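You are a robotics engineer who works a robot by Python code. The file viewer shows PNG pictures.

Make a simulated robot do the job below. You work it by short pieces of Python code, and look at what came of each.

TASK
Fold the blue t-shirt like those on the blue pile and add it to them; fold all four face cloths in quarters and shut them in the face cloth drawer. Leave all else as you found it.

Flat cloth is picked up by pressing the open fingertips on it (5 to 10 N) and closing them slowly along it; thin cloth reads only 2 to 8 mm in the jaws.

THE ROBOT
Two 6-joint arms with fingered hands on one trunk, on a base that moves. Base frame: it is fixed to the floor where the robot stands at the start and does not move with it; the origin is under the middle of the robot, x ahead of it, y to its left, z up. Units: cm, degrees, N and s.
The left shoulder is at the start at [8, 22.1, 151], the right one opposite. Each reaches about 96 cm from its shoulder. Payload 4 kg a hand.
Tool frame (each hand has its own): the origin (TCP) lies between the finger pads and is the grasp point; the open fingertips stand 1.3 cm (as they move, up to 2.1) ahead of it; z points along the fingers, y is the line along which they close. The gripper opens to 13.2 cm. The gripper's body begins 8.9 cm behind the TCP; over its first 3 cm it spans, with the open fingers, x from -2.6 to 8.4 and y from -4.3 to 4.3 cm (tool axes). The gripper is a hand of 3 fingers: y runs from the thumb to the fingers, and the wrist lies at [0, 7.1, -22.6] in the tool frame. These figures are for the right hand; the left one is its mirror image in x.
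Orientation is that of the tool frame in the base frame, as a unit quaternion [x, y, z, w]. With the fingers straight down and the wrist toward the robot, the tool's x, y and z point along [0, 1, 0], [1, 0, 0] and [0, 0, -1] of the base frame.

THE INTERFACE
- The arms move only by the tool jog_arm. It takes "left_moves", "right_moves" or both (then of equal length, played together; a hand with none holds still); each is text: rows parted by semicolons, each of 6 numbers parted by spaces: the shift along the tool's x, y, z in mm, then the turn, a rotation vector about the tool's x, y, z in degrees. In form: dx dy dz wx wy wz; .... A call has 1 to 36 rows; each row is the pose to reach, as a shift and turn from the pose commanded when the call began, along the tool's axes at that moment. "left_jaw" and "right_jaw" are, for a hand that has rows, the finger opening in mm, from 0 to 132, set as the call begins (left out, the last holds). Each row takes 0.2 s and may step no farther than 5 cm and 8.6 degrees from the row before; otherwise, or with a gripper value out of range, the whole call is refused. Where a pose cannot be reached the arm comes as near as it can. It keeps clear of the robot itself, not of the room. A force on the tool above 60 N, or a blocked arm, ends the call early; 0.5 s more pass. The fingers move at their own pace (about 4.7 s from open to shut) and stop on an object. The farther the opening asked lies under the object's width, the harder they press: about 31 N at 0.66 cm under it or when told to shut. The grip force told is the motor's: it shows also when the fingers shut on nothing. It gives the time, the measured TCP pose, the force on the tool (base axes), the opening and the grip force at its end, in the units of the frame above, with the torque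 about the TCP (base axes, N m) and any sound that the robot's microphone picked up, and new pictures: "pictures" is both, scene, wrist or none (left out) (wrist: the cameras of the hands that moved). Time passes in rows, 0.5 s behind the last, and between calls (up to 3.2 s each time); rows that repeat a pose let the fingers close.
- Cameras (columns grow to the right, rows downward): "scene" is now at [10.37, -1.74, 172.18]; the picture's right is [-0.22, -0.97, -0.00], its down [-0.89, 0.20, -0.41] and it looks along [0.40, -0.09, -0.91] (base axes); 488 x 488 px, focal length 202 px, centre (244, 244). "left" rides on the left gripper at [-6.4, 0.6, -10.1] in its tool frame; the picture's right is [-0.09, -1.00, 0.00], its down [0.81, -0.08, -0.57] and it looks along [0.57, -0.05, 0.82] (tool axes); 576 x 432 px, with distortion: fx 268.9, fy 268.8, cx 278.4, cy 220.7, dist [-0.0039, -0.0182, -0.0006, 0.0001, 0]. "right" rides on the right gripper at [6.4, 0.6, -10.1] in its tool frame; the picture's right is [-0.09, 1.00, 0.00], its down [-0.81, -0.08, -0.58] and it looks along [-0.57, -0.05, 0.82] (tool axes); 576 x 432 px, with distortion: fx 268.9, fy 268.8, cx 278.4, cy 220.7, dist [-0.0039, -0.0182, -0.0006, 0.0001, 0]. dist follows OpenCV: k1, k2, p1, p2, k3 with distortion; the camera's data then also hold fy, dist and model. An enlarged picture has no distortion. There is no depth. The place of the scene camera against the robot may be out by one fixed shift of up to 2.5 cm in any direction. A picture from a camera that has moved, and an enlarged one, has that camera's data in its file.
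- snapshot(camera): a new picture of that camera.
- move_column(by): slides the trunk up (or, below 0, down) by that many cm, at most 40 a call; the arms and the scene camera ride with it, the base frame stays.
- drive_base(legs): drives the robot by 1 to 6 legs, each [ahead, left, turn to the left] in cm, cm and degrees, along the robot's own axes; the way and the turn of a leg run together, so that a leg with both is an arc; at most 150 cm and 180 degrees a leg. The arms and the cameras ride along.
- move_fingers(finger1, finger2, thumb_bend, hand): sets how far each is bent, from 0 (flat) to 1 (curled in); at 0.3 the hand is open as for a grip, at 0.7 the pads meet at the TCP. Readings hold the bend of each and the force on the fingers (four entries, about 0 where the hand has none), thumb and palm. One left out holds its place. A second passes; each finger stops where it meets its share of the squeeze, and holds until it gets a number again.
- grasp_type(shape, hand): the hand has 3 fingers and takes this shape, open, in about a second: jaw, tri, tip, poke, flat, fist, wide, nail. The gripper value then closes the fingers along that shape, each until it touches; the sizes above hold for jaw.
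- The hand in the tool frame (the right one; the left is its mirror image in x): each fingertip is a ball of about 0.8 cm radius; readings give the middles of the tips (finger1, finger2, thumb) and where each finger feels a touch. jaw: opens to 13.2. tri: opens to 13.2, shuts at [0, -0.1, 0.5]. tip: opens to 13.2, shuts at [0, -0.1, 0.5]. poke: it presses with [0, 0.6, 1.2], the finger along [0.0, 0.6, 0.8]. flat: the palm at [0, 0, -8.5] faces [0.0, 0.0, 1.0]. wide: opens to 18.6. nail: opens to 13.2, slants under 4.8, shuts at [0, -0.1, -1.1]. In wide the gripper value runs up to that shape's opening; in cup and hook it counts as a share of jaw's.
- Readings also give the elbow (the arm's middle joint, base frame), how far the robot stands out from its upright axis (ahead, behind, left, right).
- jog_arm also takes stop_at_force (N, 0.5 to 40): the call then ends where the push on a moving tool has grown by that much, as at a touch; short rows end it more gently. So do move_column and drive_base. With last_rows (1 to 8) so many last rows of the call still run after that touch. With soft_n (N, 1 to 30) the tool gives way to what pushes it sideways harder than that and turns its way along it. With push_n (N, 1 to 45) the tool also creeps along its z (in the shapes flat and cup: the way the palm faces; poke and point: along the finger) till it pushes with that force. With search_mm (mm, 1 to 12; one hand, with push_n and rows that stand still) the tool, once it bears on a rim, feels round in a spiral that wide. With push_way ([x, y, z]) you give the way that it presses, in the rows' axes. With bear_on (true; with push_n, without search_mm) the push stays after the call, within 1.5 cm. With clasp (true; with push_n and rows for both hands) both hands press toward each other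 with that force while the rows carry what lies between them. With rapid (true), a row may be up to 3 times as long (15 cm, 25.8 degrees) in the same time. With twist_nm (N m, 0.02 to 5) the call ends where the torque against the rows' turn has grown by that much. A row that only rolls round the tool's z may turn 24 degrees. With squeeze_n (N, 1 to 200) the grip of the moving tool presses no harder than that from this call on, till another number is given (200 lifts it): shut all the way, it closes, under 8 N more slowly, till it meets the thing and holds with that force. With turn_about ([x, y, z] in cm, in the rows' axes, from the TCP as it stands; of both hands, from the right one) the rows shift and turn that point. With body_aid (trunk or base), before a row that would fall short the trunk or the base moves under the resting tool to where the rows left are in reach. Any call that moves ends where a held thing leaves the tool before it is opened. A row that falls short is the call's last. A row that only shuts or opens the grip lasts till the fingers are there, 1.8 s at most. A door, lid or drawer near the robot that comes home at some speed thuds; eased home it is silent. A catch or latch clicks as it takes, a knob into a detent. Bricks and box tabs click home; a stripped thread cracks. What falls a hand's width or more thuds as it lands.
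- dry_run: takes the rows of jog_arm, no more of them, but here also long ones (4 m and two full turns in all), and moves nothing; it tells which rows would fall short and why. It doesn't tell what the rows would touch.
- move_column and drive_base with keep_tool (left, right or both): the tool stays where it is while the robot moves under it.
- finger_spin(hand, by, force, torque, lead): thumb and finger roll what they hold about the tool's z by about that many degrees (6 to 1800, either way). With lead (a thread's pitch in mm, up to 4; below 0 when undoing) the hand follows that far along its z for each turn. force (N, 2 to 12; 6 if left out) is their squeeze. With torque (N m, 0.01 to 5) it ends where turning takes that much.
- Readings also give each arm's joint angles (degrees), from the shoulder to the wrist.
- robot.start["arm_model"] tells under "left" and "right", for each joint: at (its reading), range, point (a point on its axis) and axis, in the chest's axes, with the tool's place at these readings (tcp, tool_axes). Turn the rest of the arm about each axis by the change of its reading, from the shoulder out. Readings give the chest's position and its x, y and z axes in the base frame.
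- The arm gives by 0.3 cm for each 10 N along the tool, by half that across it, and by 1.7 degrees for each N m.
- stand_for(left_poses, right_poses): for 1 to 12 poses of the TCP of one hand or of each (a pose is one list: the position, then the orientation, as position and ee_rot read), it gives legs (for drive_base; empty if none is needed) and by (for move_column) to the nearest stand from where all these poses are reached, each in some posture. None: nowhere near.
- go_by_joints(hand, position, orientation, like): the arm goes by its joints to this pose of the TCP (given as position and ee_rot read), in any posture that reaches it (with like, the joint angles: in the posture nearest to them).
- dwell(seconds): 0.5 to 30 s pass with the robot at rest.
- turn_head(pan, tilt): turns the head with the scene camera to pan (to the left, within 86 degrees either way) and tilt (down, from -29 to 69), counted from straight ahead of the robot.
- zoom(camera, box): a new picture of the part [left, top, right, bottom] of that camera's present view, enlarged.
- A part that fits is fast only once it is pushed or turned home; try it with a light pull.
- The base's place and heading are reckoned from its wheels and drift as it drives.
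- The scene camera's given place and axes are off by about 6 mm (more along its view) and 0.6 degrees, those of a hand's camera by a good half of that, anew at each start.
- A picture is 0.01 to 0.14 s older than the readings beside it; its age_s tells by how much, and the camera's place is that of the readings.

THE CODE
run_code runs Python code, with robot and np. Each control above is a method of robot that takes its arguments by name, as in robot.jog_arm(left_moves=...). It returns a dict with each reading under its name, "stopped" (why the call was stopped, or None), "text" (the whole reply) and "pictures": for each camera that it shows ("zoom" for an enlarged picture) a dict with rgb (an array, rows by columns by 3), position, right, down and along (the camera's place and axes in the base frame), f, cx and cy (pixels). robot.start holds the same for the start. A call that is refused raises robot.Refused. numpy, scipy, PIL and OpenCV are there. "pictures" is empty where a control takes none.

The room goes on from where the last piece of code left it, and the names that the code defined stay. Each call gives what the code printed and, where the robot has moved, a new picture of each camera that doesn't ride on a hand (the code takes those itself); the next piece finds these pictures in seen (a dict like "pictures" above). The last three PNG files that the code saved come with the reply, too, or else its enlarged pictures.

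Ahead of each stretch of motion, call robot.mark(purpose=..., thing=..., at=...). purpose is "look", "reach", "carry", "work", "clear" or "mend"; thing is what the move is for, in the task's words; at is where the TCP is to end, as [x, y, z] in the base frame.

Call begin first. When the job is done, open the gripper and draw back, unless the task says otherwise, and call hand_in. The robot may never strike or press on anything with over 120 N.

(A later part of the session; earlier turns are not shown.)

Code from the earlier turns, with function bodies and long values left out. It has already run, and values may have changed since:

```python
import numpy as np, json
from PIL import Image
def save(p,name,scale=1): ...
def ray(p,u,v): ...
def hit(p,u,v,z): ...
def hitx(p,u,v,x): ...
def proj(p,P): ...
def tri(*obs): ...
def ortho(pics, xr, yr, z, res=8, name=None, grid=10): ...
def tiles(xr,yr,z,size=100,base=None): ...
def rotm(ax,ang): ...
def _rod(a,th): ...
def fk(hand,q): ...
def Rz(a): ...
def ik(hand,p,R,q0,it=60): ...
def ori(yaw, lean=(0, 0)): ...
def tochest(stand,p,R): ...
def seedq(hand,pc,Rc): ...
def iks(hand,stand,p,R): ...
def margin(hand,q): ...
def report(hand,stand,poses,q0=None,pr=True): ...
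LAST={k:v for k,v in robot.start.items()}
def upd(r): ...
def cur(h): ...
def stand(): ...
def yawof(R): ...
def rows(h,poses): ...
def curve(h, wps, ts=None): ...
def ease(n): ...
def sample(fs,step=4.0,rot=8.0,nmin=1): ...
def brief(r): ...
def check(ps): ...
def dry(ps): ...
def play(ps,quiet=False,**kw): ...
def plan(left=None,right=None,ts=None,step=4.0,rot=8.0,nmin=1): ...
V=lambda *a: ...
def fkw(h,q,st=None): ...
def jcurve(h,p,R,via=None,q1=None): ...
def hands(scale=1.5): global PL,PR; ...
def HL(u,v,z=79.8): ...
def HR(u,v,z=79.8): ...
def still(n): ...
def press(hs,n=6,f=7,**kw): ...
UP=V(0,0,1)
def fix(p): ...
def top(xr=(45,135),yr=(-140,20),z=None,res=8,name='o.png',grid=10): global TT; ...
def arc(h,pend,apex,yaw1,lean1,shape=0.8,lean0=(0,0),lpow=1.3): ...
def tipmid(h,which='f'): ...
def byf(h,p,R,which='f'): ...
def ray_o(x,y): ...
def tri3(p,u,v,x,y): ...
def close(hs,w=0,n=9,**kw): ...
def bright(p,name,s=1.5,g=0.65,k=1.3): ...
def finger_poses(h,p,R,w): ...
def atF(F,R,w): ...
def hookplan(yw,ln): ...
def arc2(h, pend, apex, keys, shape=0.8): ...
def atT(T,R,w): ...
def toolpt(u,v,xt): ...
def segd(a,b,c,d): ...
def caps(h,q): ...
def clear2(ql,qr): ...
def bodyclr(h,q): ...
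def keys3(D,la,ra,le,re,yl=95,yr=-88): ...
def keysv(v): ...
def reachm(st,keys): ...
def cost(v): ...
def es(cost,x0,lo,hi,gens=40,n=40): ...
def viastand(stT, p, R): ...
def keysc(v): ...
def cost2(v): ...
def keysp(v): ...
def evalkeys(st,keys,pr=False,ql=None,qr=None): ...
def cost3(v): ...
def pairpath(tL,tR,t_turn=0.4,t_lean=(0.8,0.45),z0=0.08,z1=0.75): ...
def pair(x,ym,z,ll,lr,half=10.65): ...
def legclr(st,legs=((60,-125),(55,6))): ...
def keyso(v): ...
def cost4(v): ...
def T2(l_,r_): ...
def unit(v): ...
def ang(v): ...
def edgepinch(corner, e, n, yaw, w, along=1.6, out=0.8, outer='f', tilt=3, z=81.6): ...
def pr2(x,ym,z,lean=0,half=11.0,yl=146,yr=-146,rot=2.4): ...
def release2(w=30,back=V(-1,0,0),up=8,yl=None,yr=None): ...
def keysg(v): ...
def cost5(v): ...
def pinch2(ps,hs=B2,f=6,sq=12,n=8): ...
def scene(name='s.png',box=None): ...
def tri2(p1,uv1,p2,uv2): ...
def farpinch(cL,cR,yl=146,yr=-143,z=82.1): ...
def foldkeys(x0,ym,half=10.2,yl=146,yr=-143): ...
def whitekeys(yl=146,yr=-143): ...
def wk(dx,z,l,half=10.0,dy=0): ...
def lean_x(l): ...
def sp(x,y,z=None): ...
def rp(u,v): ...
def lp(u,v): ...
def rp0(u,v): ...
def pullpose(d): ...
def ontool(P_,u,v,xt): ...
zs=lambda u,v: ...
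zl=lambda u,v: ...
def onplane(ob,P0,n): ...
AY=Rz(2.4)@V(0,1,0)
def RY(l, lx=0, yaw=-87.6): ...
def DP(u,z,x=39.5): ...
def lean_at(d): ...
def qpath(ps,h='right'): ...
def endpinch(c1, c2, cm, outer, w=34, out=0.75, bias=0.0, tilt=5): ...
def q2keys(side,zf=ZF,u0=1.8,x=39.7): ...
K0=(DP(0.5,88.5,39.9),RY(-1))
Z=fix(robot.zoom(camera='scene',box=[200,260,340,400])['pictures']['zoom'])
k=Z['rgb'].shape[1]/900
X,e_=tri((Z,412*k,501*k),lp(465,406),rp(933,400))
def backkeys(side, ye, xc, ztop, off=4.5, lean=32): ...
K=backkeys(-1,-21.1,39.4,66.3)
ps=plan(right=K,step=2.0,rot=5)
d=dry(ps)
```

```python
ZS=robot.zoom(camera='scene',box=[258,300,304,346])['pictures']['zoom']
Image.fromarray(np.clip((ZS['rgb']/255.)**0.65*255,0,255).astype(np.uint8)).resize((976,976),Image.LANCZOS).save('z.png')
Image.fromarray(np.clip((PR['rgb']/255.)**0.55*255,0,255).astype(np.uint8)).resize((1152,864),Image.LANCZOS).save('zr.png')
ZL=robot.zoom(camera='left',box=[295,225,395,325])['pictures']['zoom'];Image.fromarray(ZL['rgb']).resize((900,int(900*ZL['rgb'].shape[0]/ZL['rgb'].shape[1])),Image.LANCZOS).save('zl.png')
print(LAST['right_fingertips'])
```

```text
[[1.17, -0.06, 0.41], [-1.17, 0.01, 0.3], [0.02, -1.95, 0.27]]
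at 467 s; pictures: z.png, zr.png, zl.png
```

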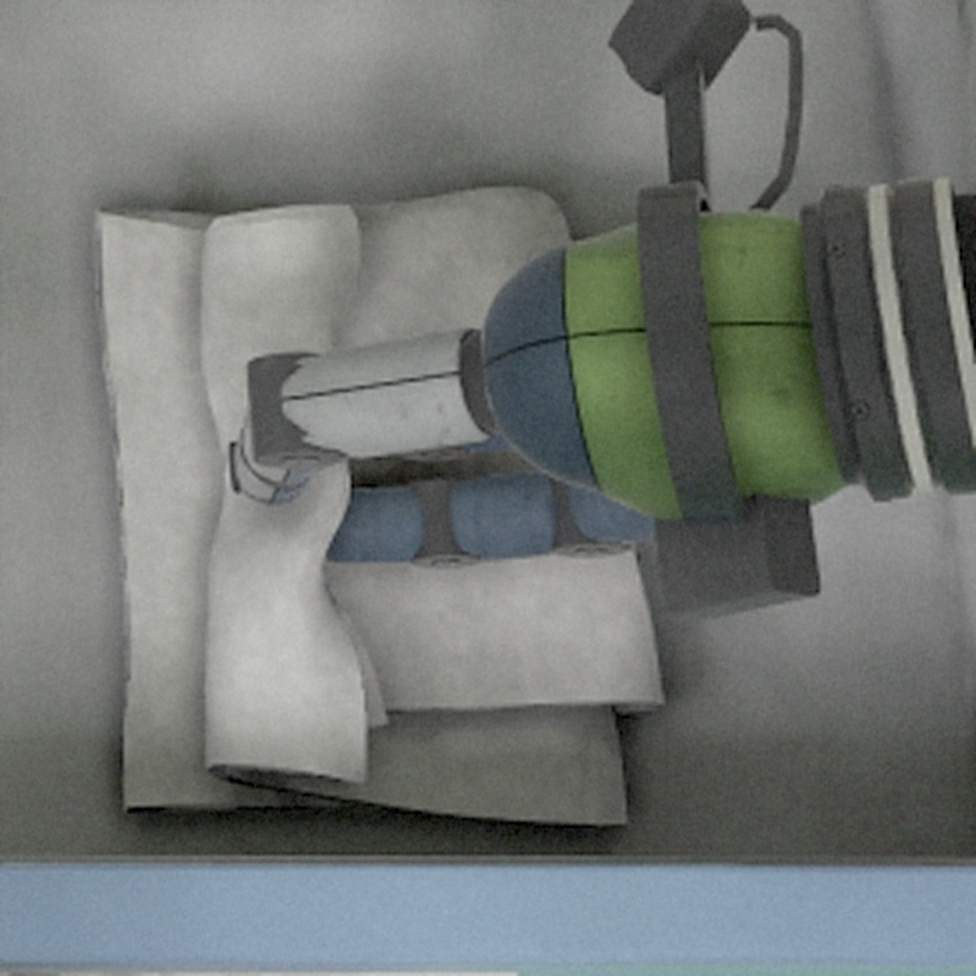

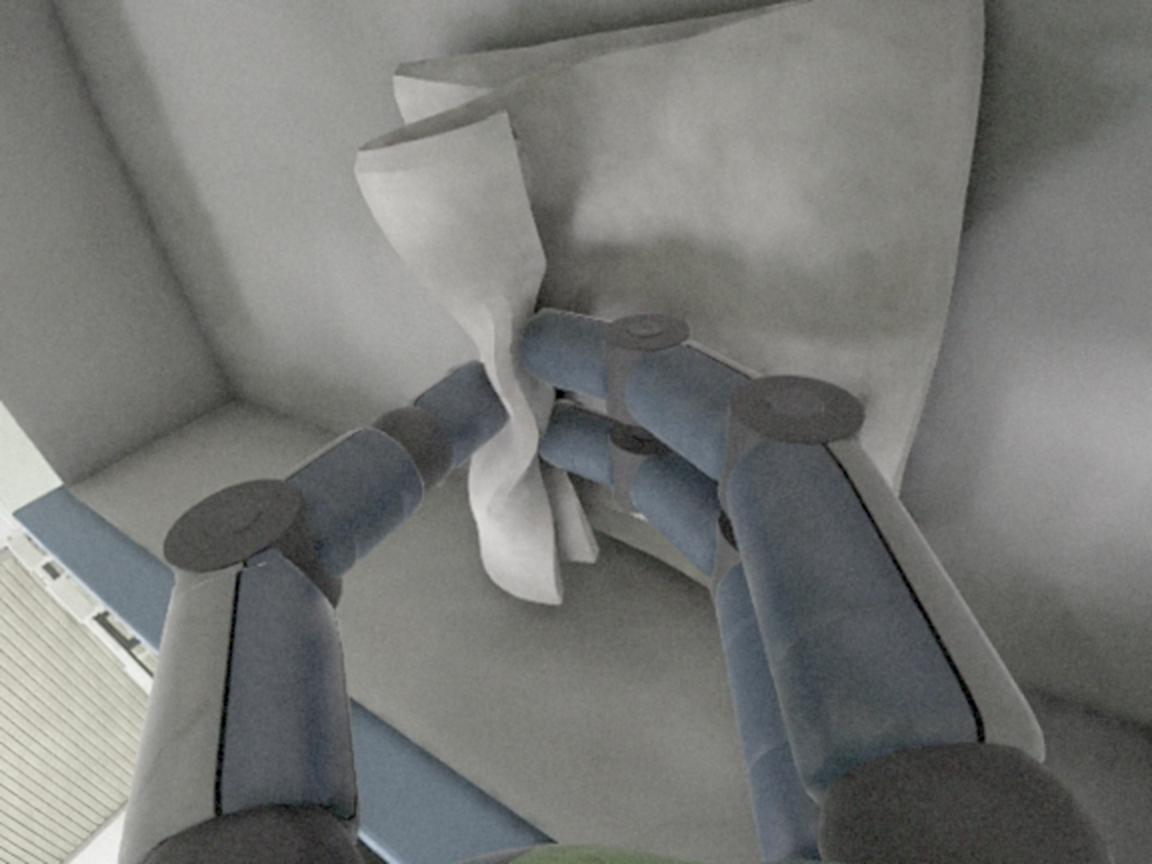

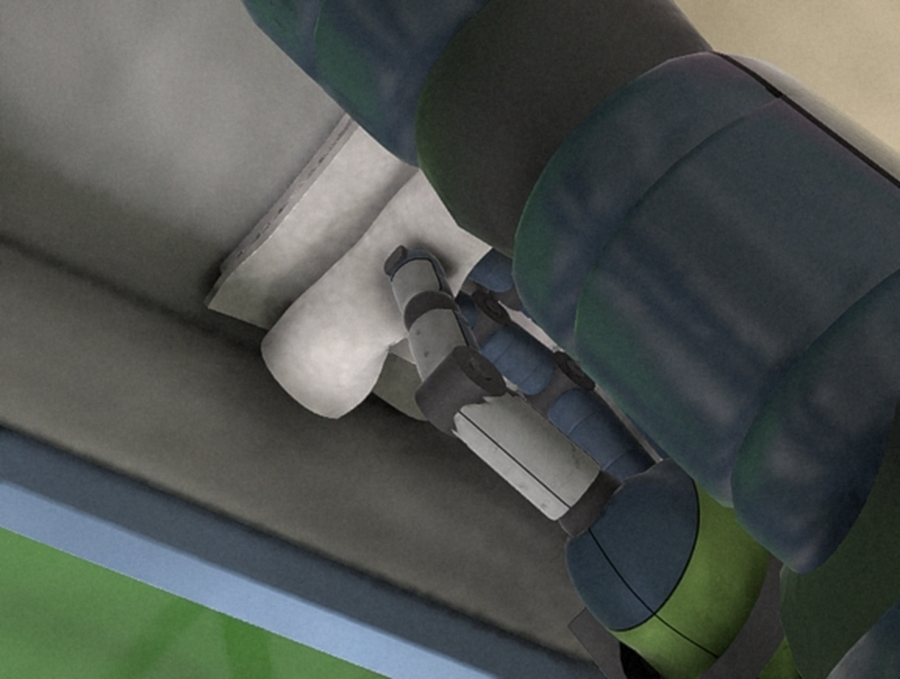

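```python
def backkeys(side,ye,xc,ztop,off=4.8,lean=30):
    W=[(12.3,10.8,8),(8.4,7.4,20),(off,2.9,lean)]
    return [(V(xc,ye,ztop+z)+AY*side*u,RY(side*l,0)) for u,z,l in W]
K=backkeys(-1,-21.1,39.3,66.3)
f=[(V(39.7,-28.3,72.3),RY(14)),(V(39.8,-30.2,74.2),RY(-6)),(V(39.7,-28.7,72.8),RY(-21)),K[-1]]
ps=plan(right=f,step=1.8,rot=6);check(ps);d=dry(ps)
if 'every row' in d['text']:
    robot.mark(purpose='mend',thing='white face cloth',at=[float(v) for v in K[-1][0]])
    r=play(ps);hands()
    ZS=robot.zoom(camera='scene',box=[250,292,314,356])['pictures']['zoom']
    Image.fromarray(np.clip((ZS['rgb']/255.)**0.65*255,0,255).astype(np.uint8)).resize((800,800),Image.LANCZOS).save('z.png')
    Image.fromarray(np.clip((PR['rgb']/255.)**0.55*255,0,255).astype(np.uint8)).resize((1152,864),Image.LANCZOS).save('zr.png')
```

```text
right n 18 max err 0.0 cm 0.0 deg min margin 22 min elbow z 111 end q [-30. -10.  73.  10. -58. 115.]
dry: every row is in reach
right fingertips at the last pose, as now bent (base frame): [[40.7, -26.0, 68.8], [38.3, -26.1, 68.8], [39.4, -24.3, 67.9]]
t=471.2 stopped=None
 l p=[ 58.91   8.1  105.98] yaw=118 F=[0.1, -0.3, 0.6] w=3.02 g=0.1 q=[5, 5, 119, 38, -99, 124]
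 r p=[ 39.5  -25.77  69.32] yaw=-88 F=[-0.1, -0.9, 2.5] w=0.78 g=14.3 q=[-31, -11, 74, 10, -58, 116]
 base [8.37, -12.84, 2.5] chest z 148.98
 right joints allow a turn about the tool's z of: [30.0, -130.0]
at 471 s; pictures: scene, hands.png, z.png, zr.png
```

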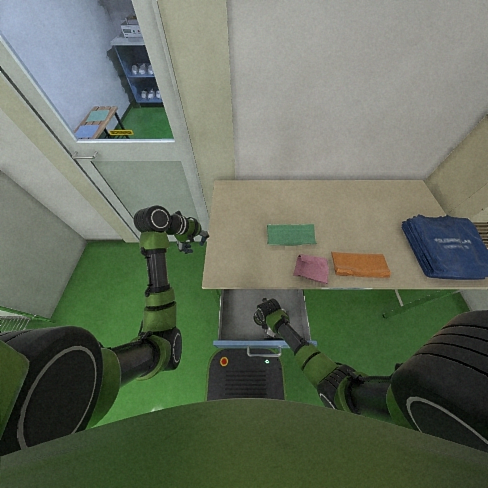

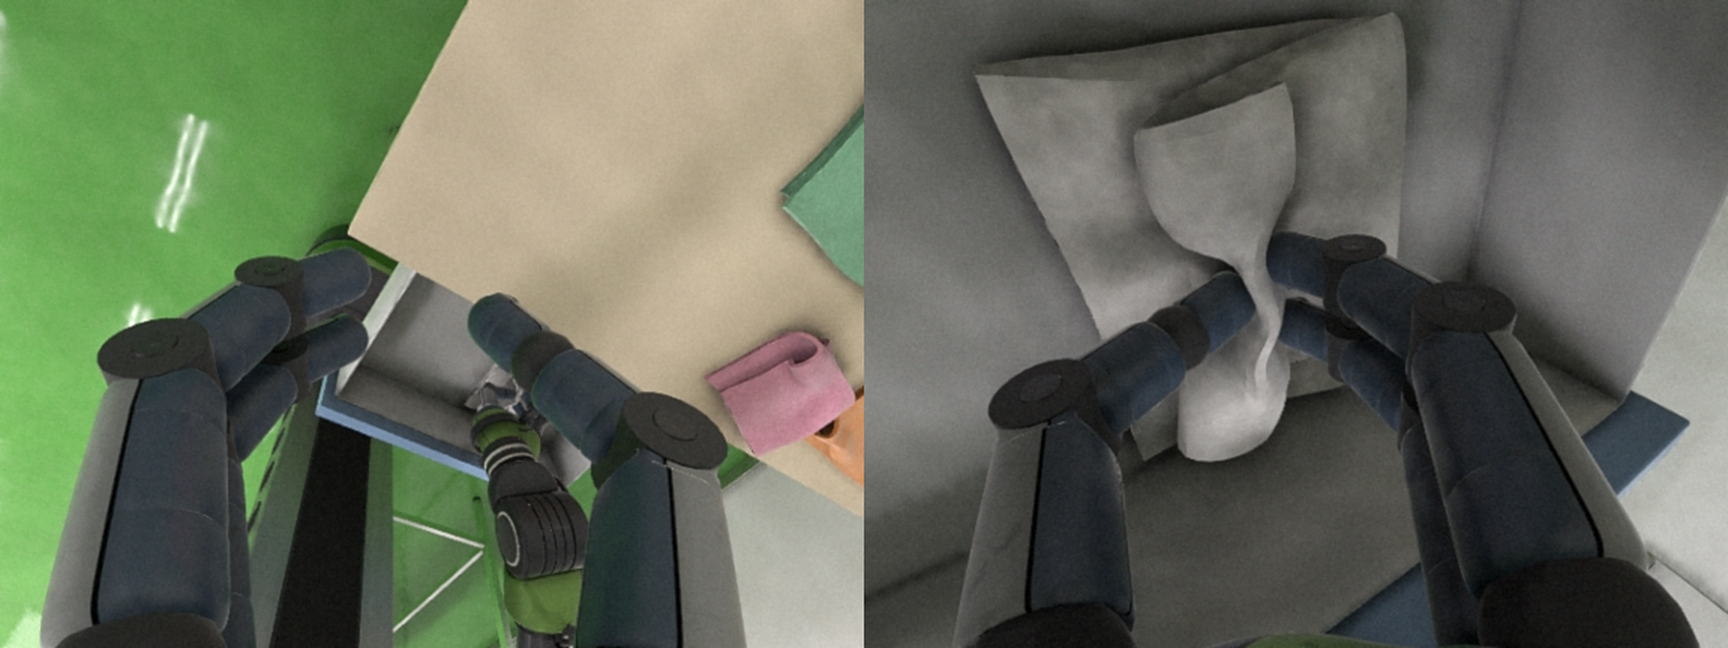

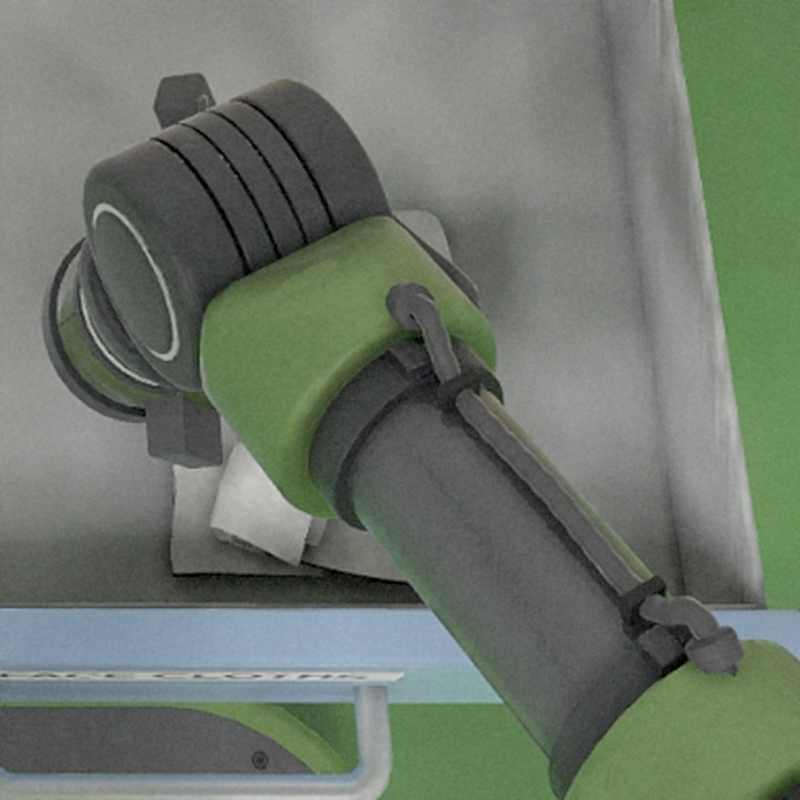

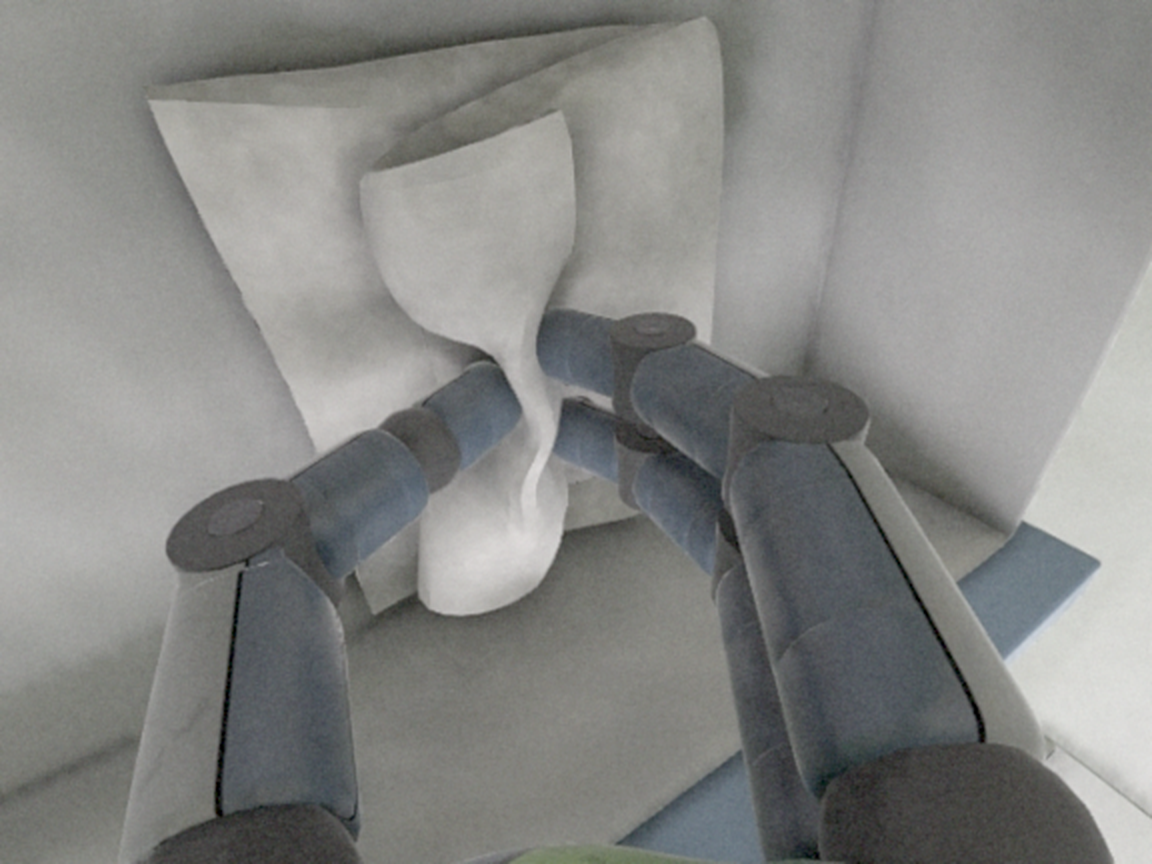

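```python
p,R=cur('right')
f=[(p+V(0,.3,.4),R),(p+V(0,1.5,2.2),R),(p+V(0,2.5,8),RY(-15)),(V(42,-25,86),RY(0,8))]
ps=plan(right=f,ts=[.25,.45,.72,1],nmin=14);check(ps);d=dry(ps)
if 'every row' in d['text']:
    robot.mark(purpose='clear',thing='white face cloth',at=[42,-25,86])
    r=play(ps,right_jaw=34);hands()
    def dlook(box=[230,280,330,380]):
        global ZS
        ZS=fix(robot.zoom(camera='scene',box=box)['pictures']['zoom'])
        Image.fromarray(np.clip((ZS['rgb']/255.)**0.65*255,0,255).astype(np.uint8)).resize((900,900),Image.LANCZOS).save('z.png')
        Image.fromarray(np.clip((PR['rgb']/255.)**0.6*255,0,255).astype(np.uint8)).resize((1152,864),Image.LANCZOS).save('zr.png')
    dlook()
```

```text
right n 14 max err 0.0 cm 0.1 deg min margin 34 min elbow z 111 end q [ -4. -25. 113.  40. -80.  86.]
dry: every row is in reach
right fingertips at the last pose, as now bent (base frame): [[43.3, -25.2, 85.5], [40.9, -25.3, 85.2], [42.0, -23.4, 85.6]]
t=475.9 stopped=None
 l p=[ 58.92   8.08 105.97] yaw=118 F=[0.2, -0.2, 0.2] w=3.02 g=0.1 q=[5, 5, 119, 38, -99, 124]
 r p=[ 42.04 -25.05  85.76] yaw=-88 F=[0.4, -0.2, -0.5] w=3.58 g=0.0 q=[-4, -25, 113, 40, -79, 87]
 base [8.37, -12.84, 2.5] chest z 148.97
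 right joints allow a turn about the tool's z of: [60.0, -60.0]
at 476 s; pictures: scene, hands.png, z.png, zr.png
```

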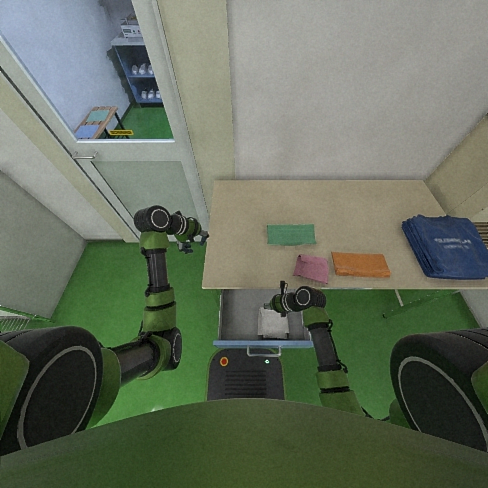

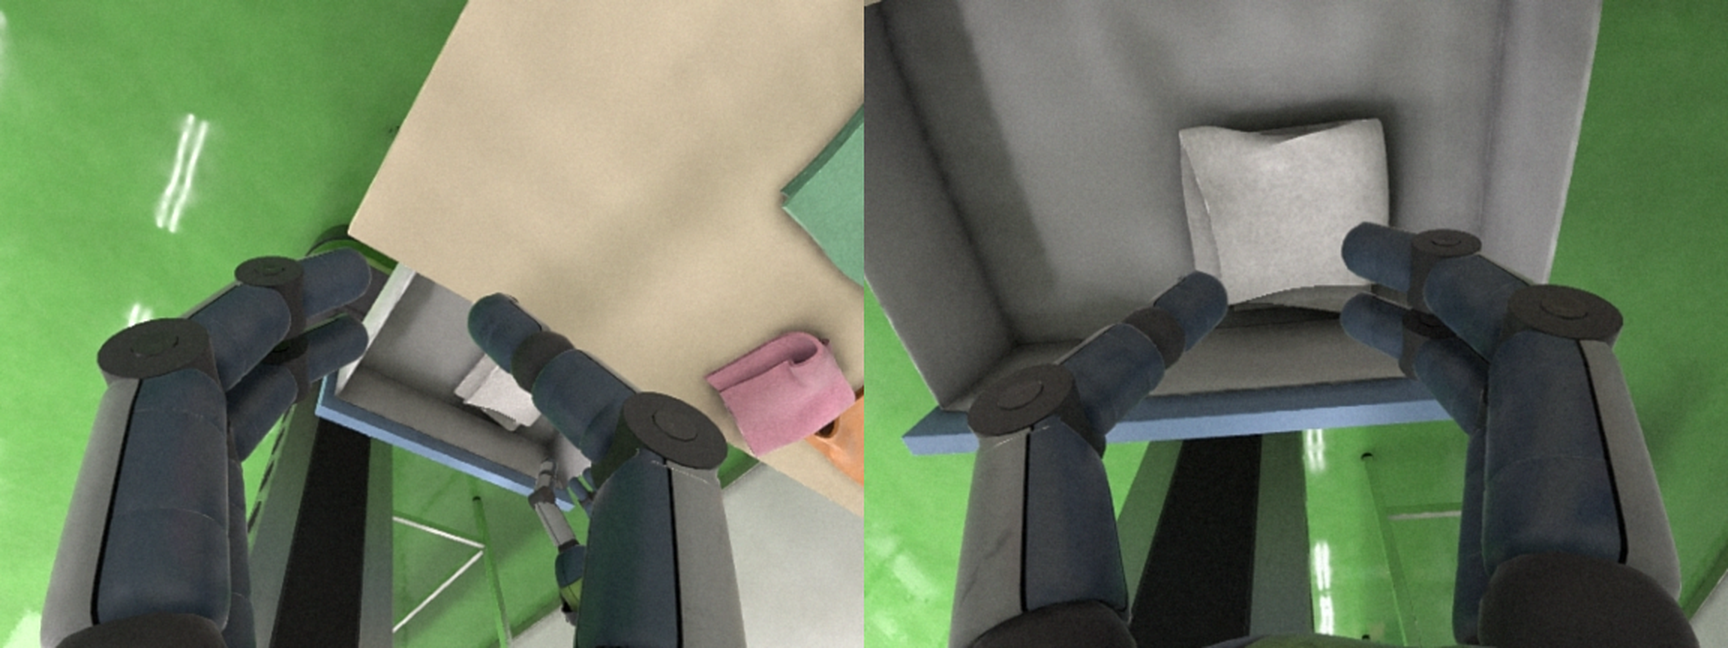

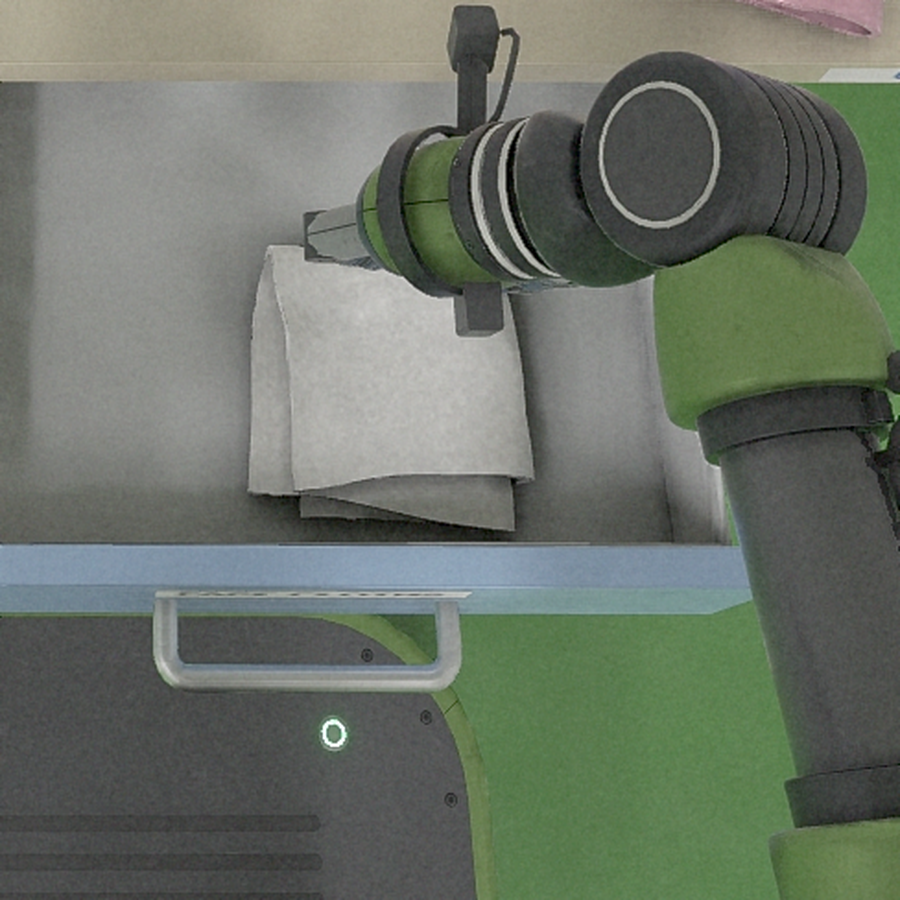

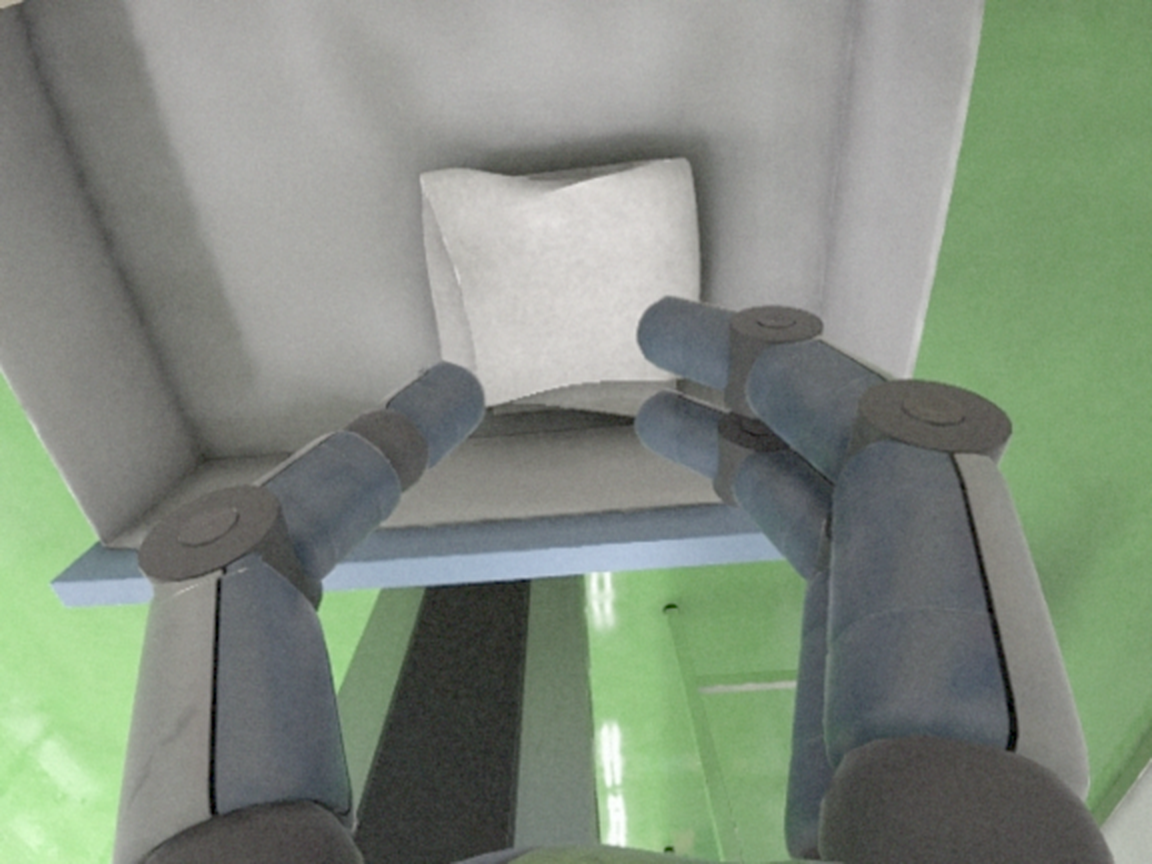

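```python
hov=(V(82.6,-24.3,106.6),RY(-3,2,yaw=-89))
f=[(V(55,-25,96),RY(0,8)),hov]
ps=plan(right=f,ts=[.4,1],step=3.8);check(ps);d=dry(ps)
if 'every row' in d['text']:
    robot.mark(purpose='reach',thing='green face cloth',at=[83.2,-24.3,82])
    r=play(ps,right_jaw=32)
    Zw=fix(robot.zoom(camera='scene',box=[230,280,330,380])['pictures']['zoom'])
    Image.fromarray(np.clip((Zw['rgb']/255.)**0.65*255,0,255).astype(np.uint8)).resize((900,900),Image.LANCZOS).save('z.png')
    r=upd(robot.move_column(by=-19));brief(r);hands()
```

```text
right n 16 max err 0.0 cm 0.0 deg min margin 12 min elbow z 111 end q [ -1.  47.  55.  37. -96.  98.]
dry: every row is in reach
right fingertips at the last pose, as now bent (base frame): [[83.8, -26.8, 106.5], [81.4, -26.8, 106.4], [82.5, -21.6, 106.3]]
t=479.6 stopped=None
 l p=[ 58.92   8.09 105.98] yaw=118 F=[0.2, 0.0, 0.7] w=3.02 g=0.0 q=[5, 5, 120, 38, -99, 124]
 r p=[ 82.59 -24.22 106.73] yaw=-89 F=[0.0, -0.7, -0.4] w=3.12 g=0.0 q=[-2, 46, 57, 37, -97, 99]
 base [8.37, -12.84, 2.5] chest z 148.97
 right joints allow a turn about the tool's z of: [70.0, -40.0]
t=482.6 stopped=None
 l p=[58.92  8.11 87.07] yaw=118 F=[-0.6, 0.0, 0.9] w=3.02 g=0.0 q=[5, 5, 120, 38, -99, 124]
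 r p=[ 82.52 -24.19  87.82] yaw=-89 F=[0.1, -0.6, -0.2] w=3.12 g=0.0 q=[-2, 46, 57, 37, -97, 99]
 base [8.37, -12.84, 2.5] chest z 130.02
at 483 s; pictures: scene, z.png, hands.png
```

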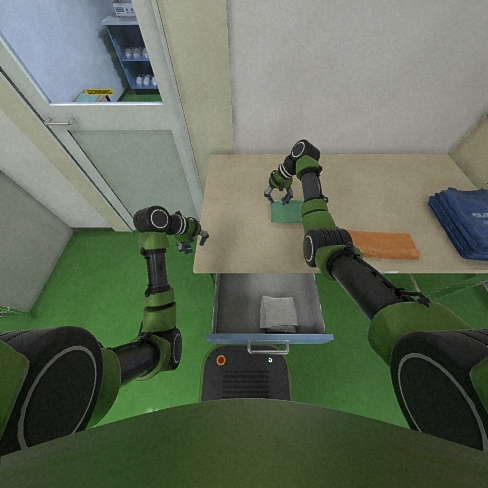

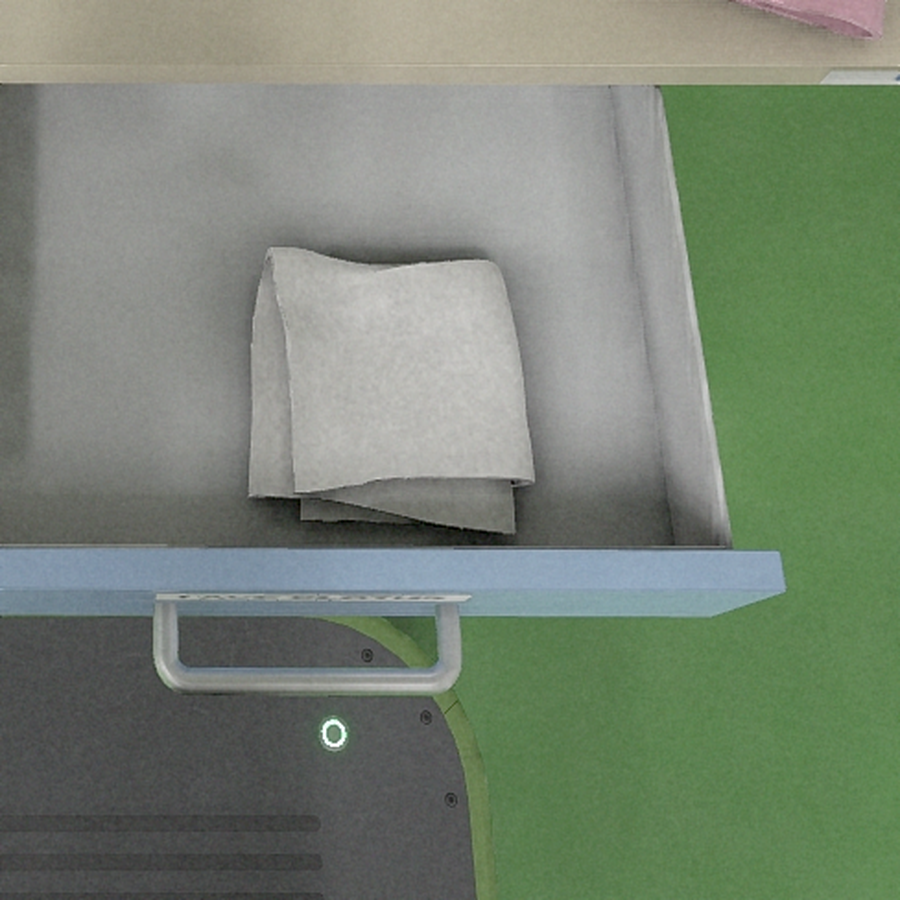

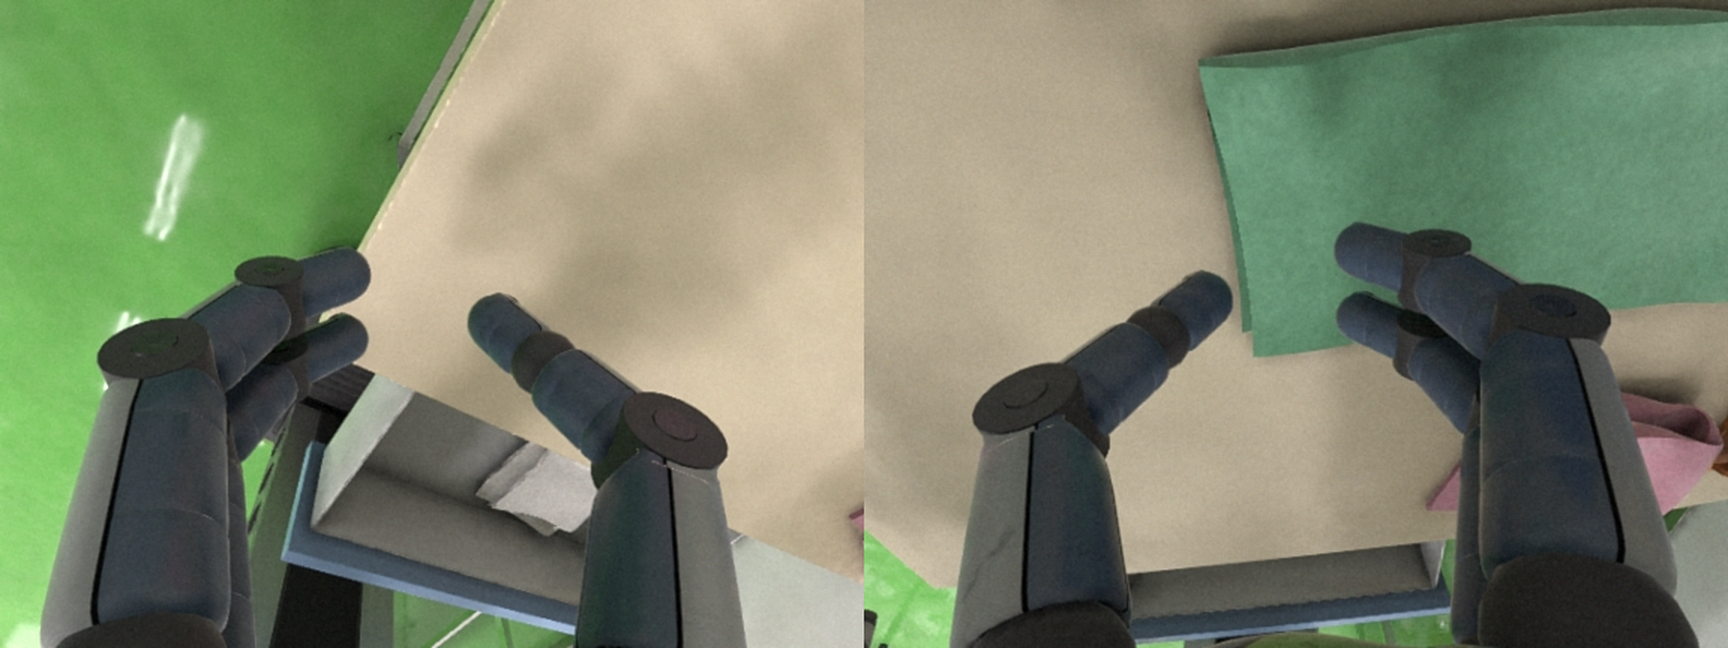

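```python
c1=HR(1200,65,81.2);c2=HR(1249,345,80.5);cm=HR(1225,200,80.4);print(c1,c2,cm)
b=endpinch(c1,c2,cm,'t',w=31,out=0.7);print(b[0],yawof(b[1]),finger_poses('right',*b,31))
def dopinch(b,n=9):
    ps=plan(right=[(b[0]+UP*2,b[1]),b],ts=[.6,1],nmin=5)
    d=dry(ps)
    if 'every row' not in d['text']: return
    r=play(ps,quiet=True);r=press(('right',),6,7)
    if r['right_force'][2]<4.5: r=press(('right',),4,7)
    hands();Image.open('hands.png').save('before.png')
    if r['right_force'][2]>4:
        r=press(('right',),n,7,squeeze_n=14,right_jaw=0);hands();print(LAST['right_fingertips'])
if abs(b[0][0]-83.2)<1.2 and abs(b[0][1]+24.2)<1.2: dopinch(b)
```

```text
[ 88.95 -22.12  81.2 ] [ 76.47 -22.35  80.5 ] [ 84.04 -22.21  80.4 ]
[ 82.74 -23.91  82.4 ] -88.94018052725126 [array([ 84. , -26.3,  82.1]), array([ 81.6, -26.4,  82.1]), array([ 82.7, -21.6,  81.8])]
dry: every row is in reach
right fingertips at the last pose, as now bent (base frame): [[84.0, -26.3, 82.1], [81.6, -26.4, 82.1], [82.7, -21.5, 81.8]]
t=485.8 stopped=None
 l p=[58.93  8.13 87.01] yaw=118 F=[-0.5, 0.0, 1.2] w=3.02 g=0.0 q=[5, 5, 119, 38, -99, 124]
 r p=[ 82.8  -24.02  81.73] yaw=-89 F=[-1.1, 0.1, 7.4] w=3.27 g=0.1 q=[-3, 49, 42, 34, -88, 93]
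 base [8.37, -12.84, 2.5] chest z 130.02
 right joints allow a turn about the tool's z of: [70.0, -10.0]
t=489.2 stopped=None
 l p=[58.91  8.11 87.03] yaw=118 F=[-0.5, -0.3, 1.1] w=3.02 g=0.0 q=[5, 5, 119, 38, -99, 124]
 r p=[ 82.88 -24.03  81.81] yaw=-89 F=[-0.3, -1.0, 6.6] w=0.93 g=14.2 q=[-3, 49, 41, 35, -88, 93]
 base [8.37, -12.84, 2.5] chest z 130.02
 right joints allow a turn about the tool's z of: [70.0, -10.0]
[[1.22, 1.17, 0.39], [-1.29, 1.26, 0.44], [0.0, -0.91, 0.3]]
at 489 s; pictures: scene, before.png, hands.png
```

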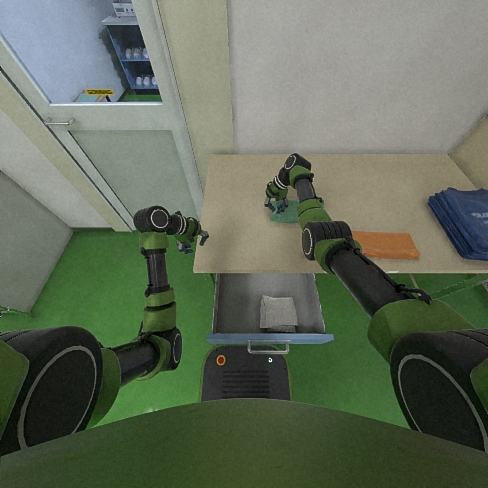

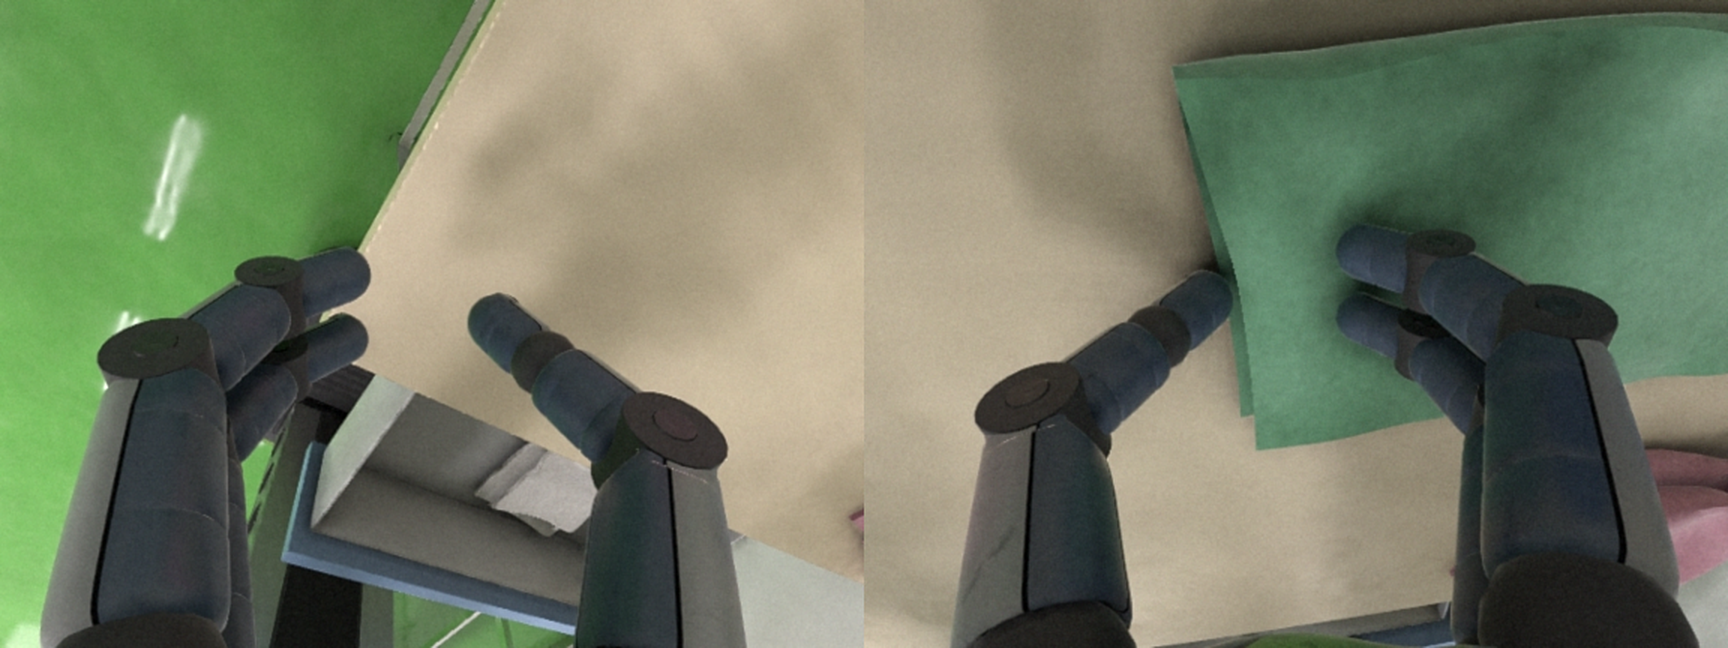

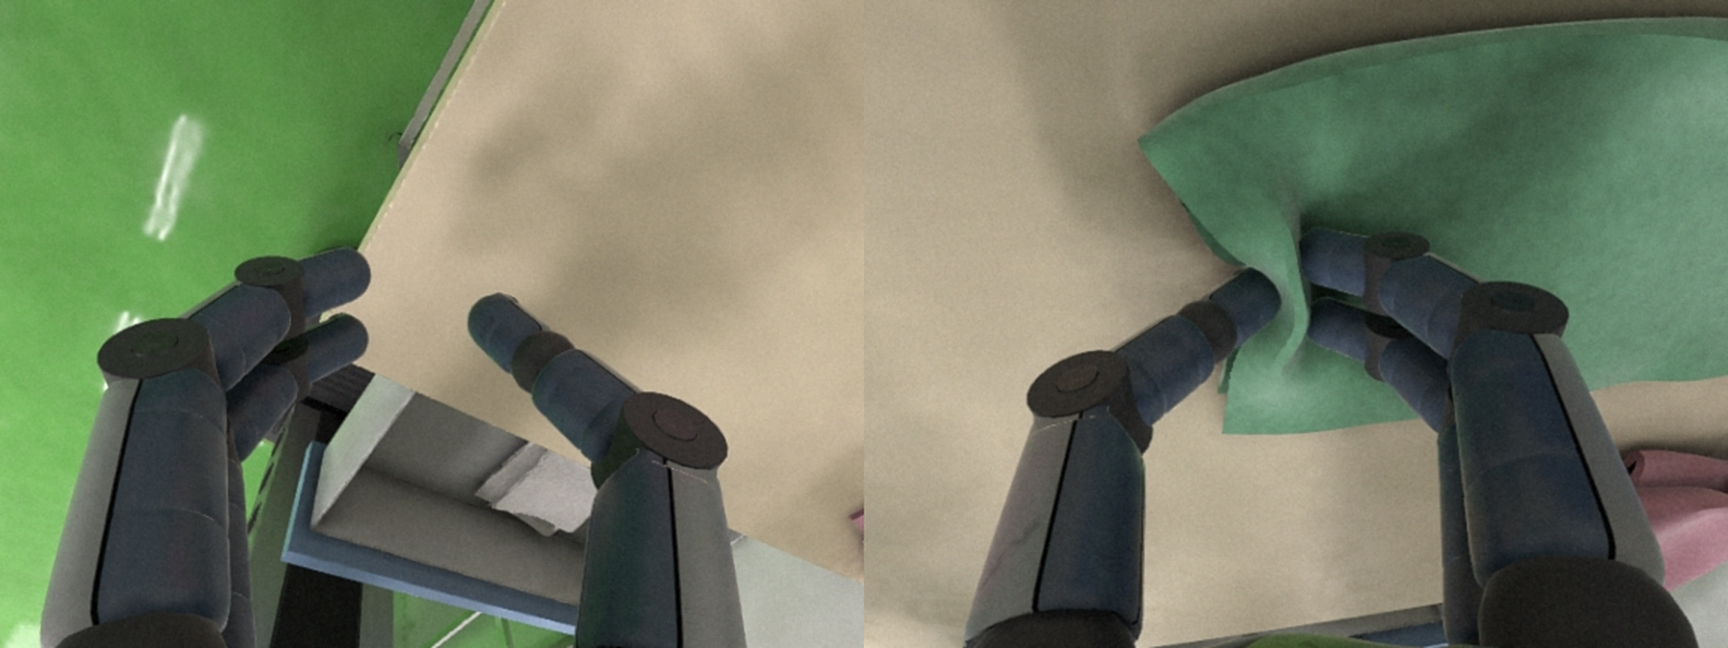

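```python
robot.mark(purpose='carry',thing='green face cloth',at=[82.9,-24,100.8])
r=upd(robot.move_column(by=19));brief(r);hands();scene(box=[230,180,340,290])
```

```text
t=492.2 stopped=None
 l p=[ 58.99   8.09 105.93] yaw=118 F=[-0.2, 0.2, 0.1] w=3.02 g=0.0 q=[5, 5, 120, 38, -99, 124]
 r p=[ 82.82 -24.04 100.4 ] yaw=-89 F=[0.2, -0.3, -0.5] w=0.85 g=13.9 q=[-3, 49, 42, 35, -88, 93]
 base [8.37, -12.84, 2.5] chest z 148.98
at 492 s; pictures: scene, hands.png, s.png
```

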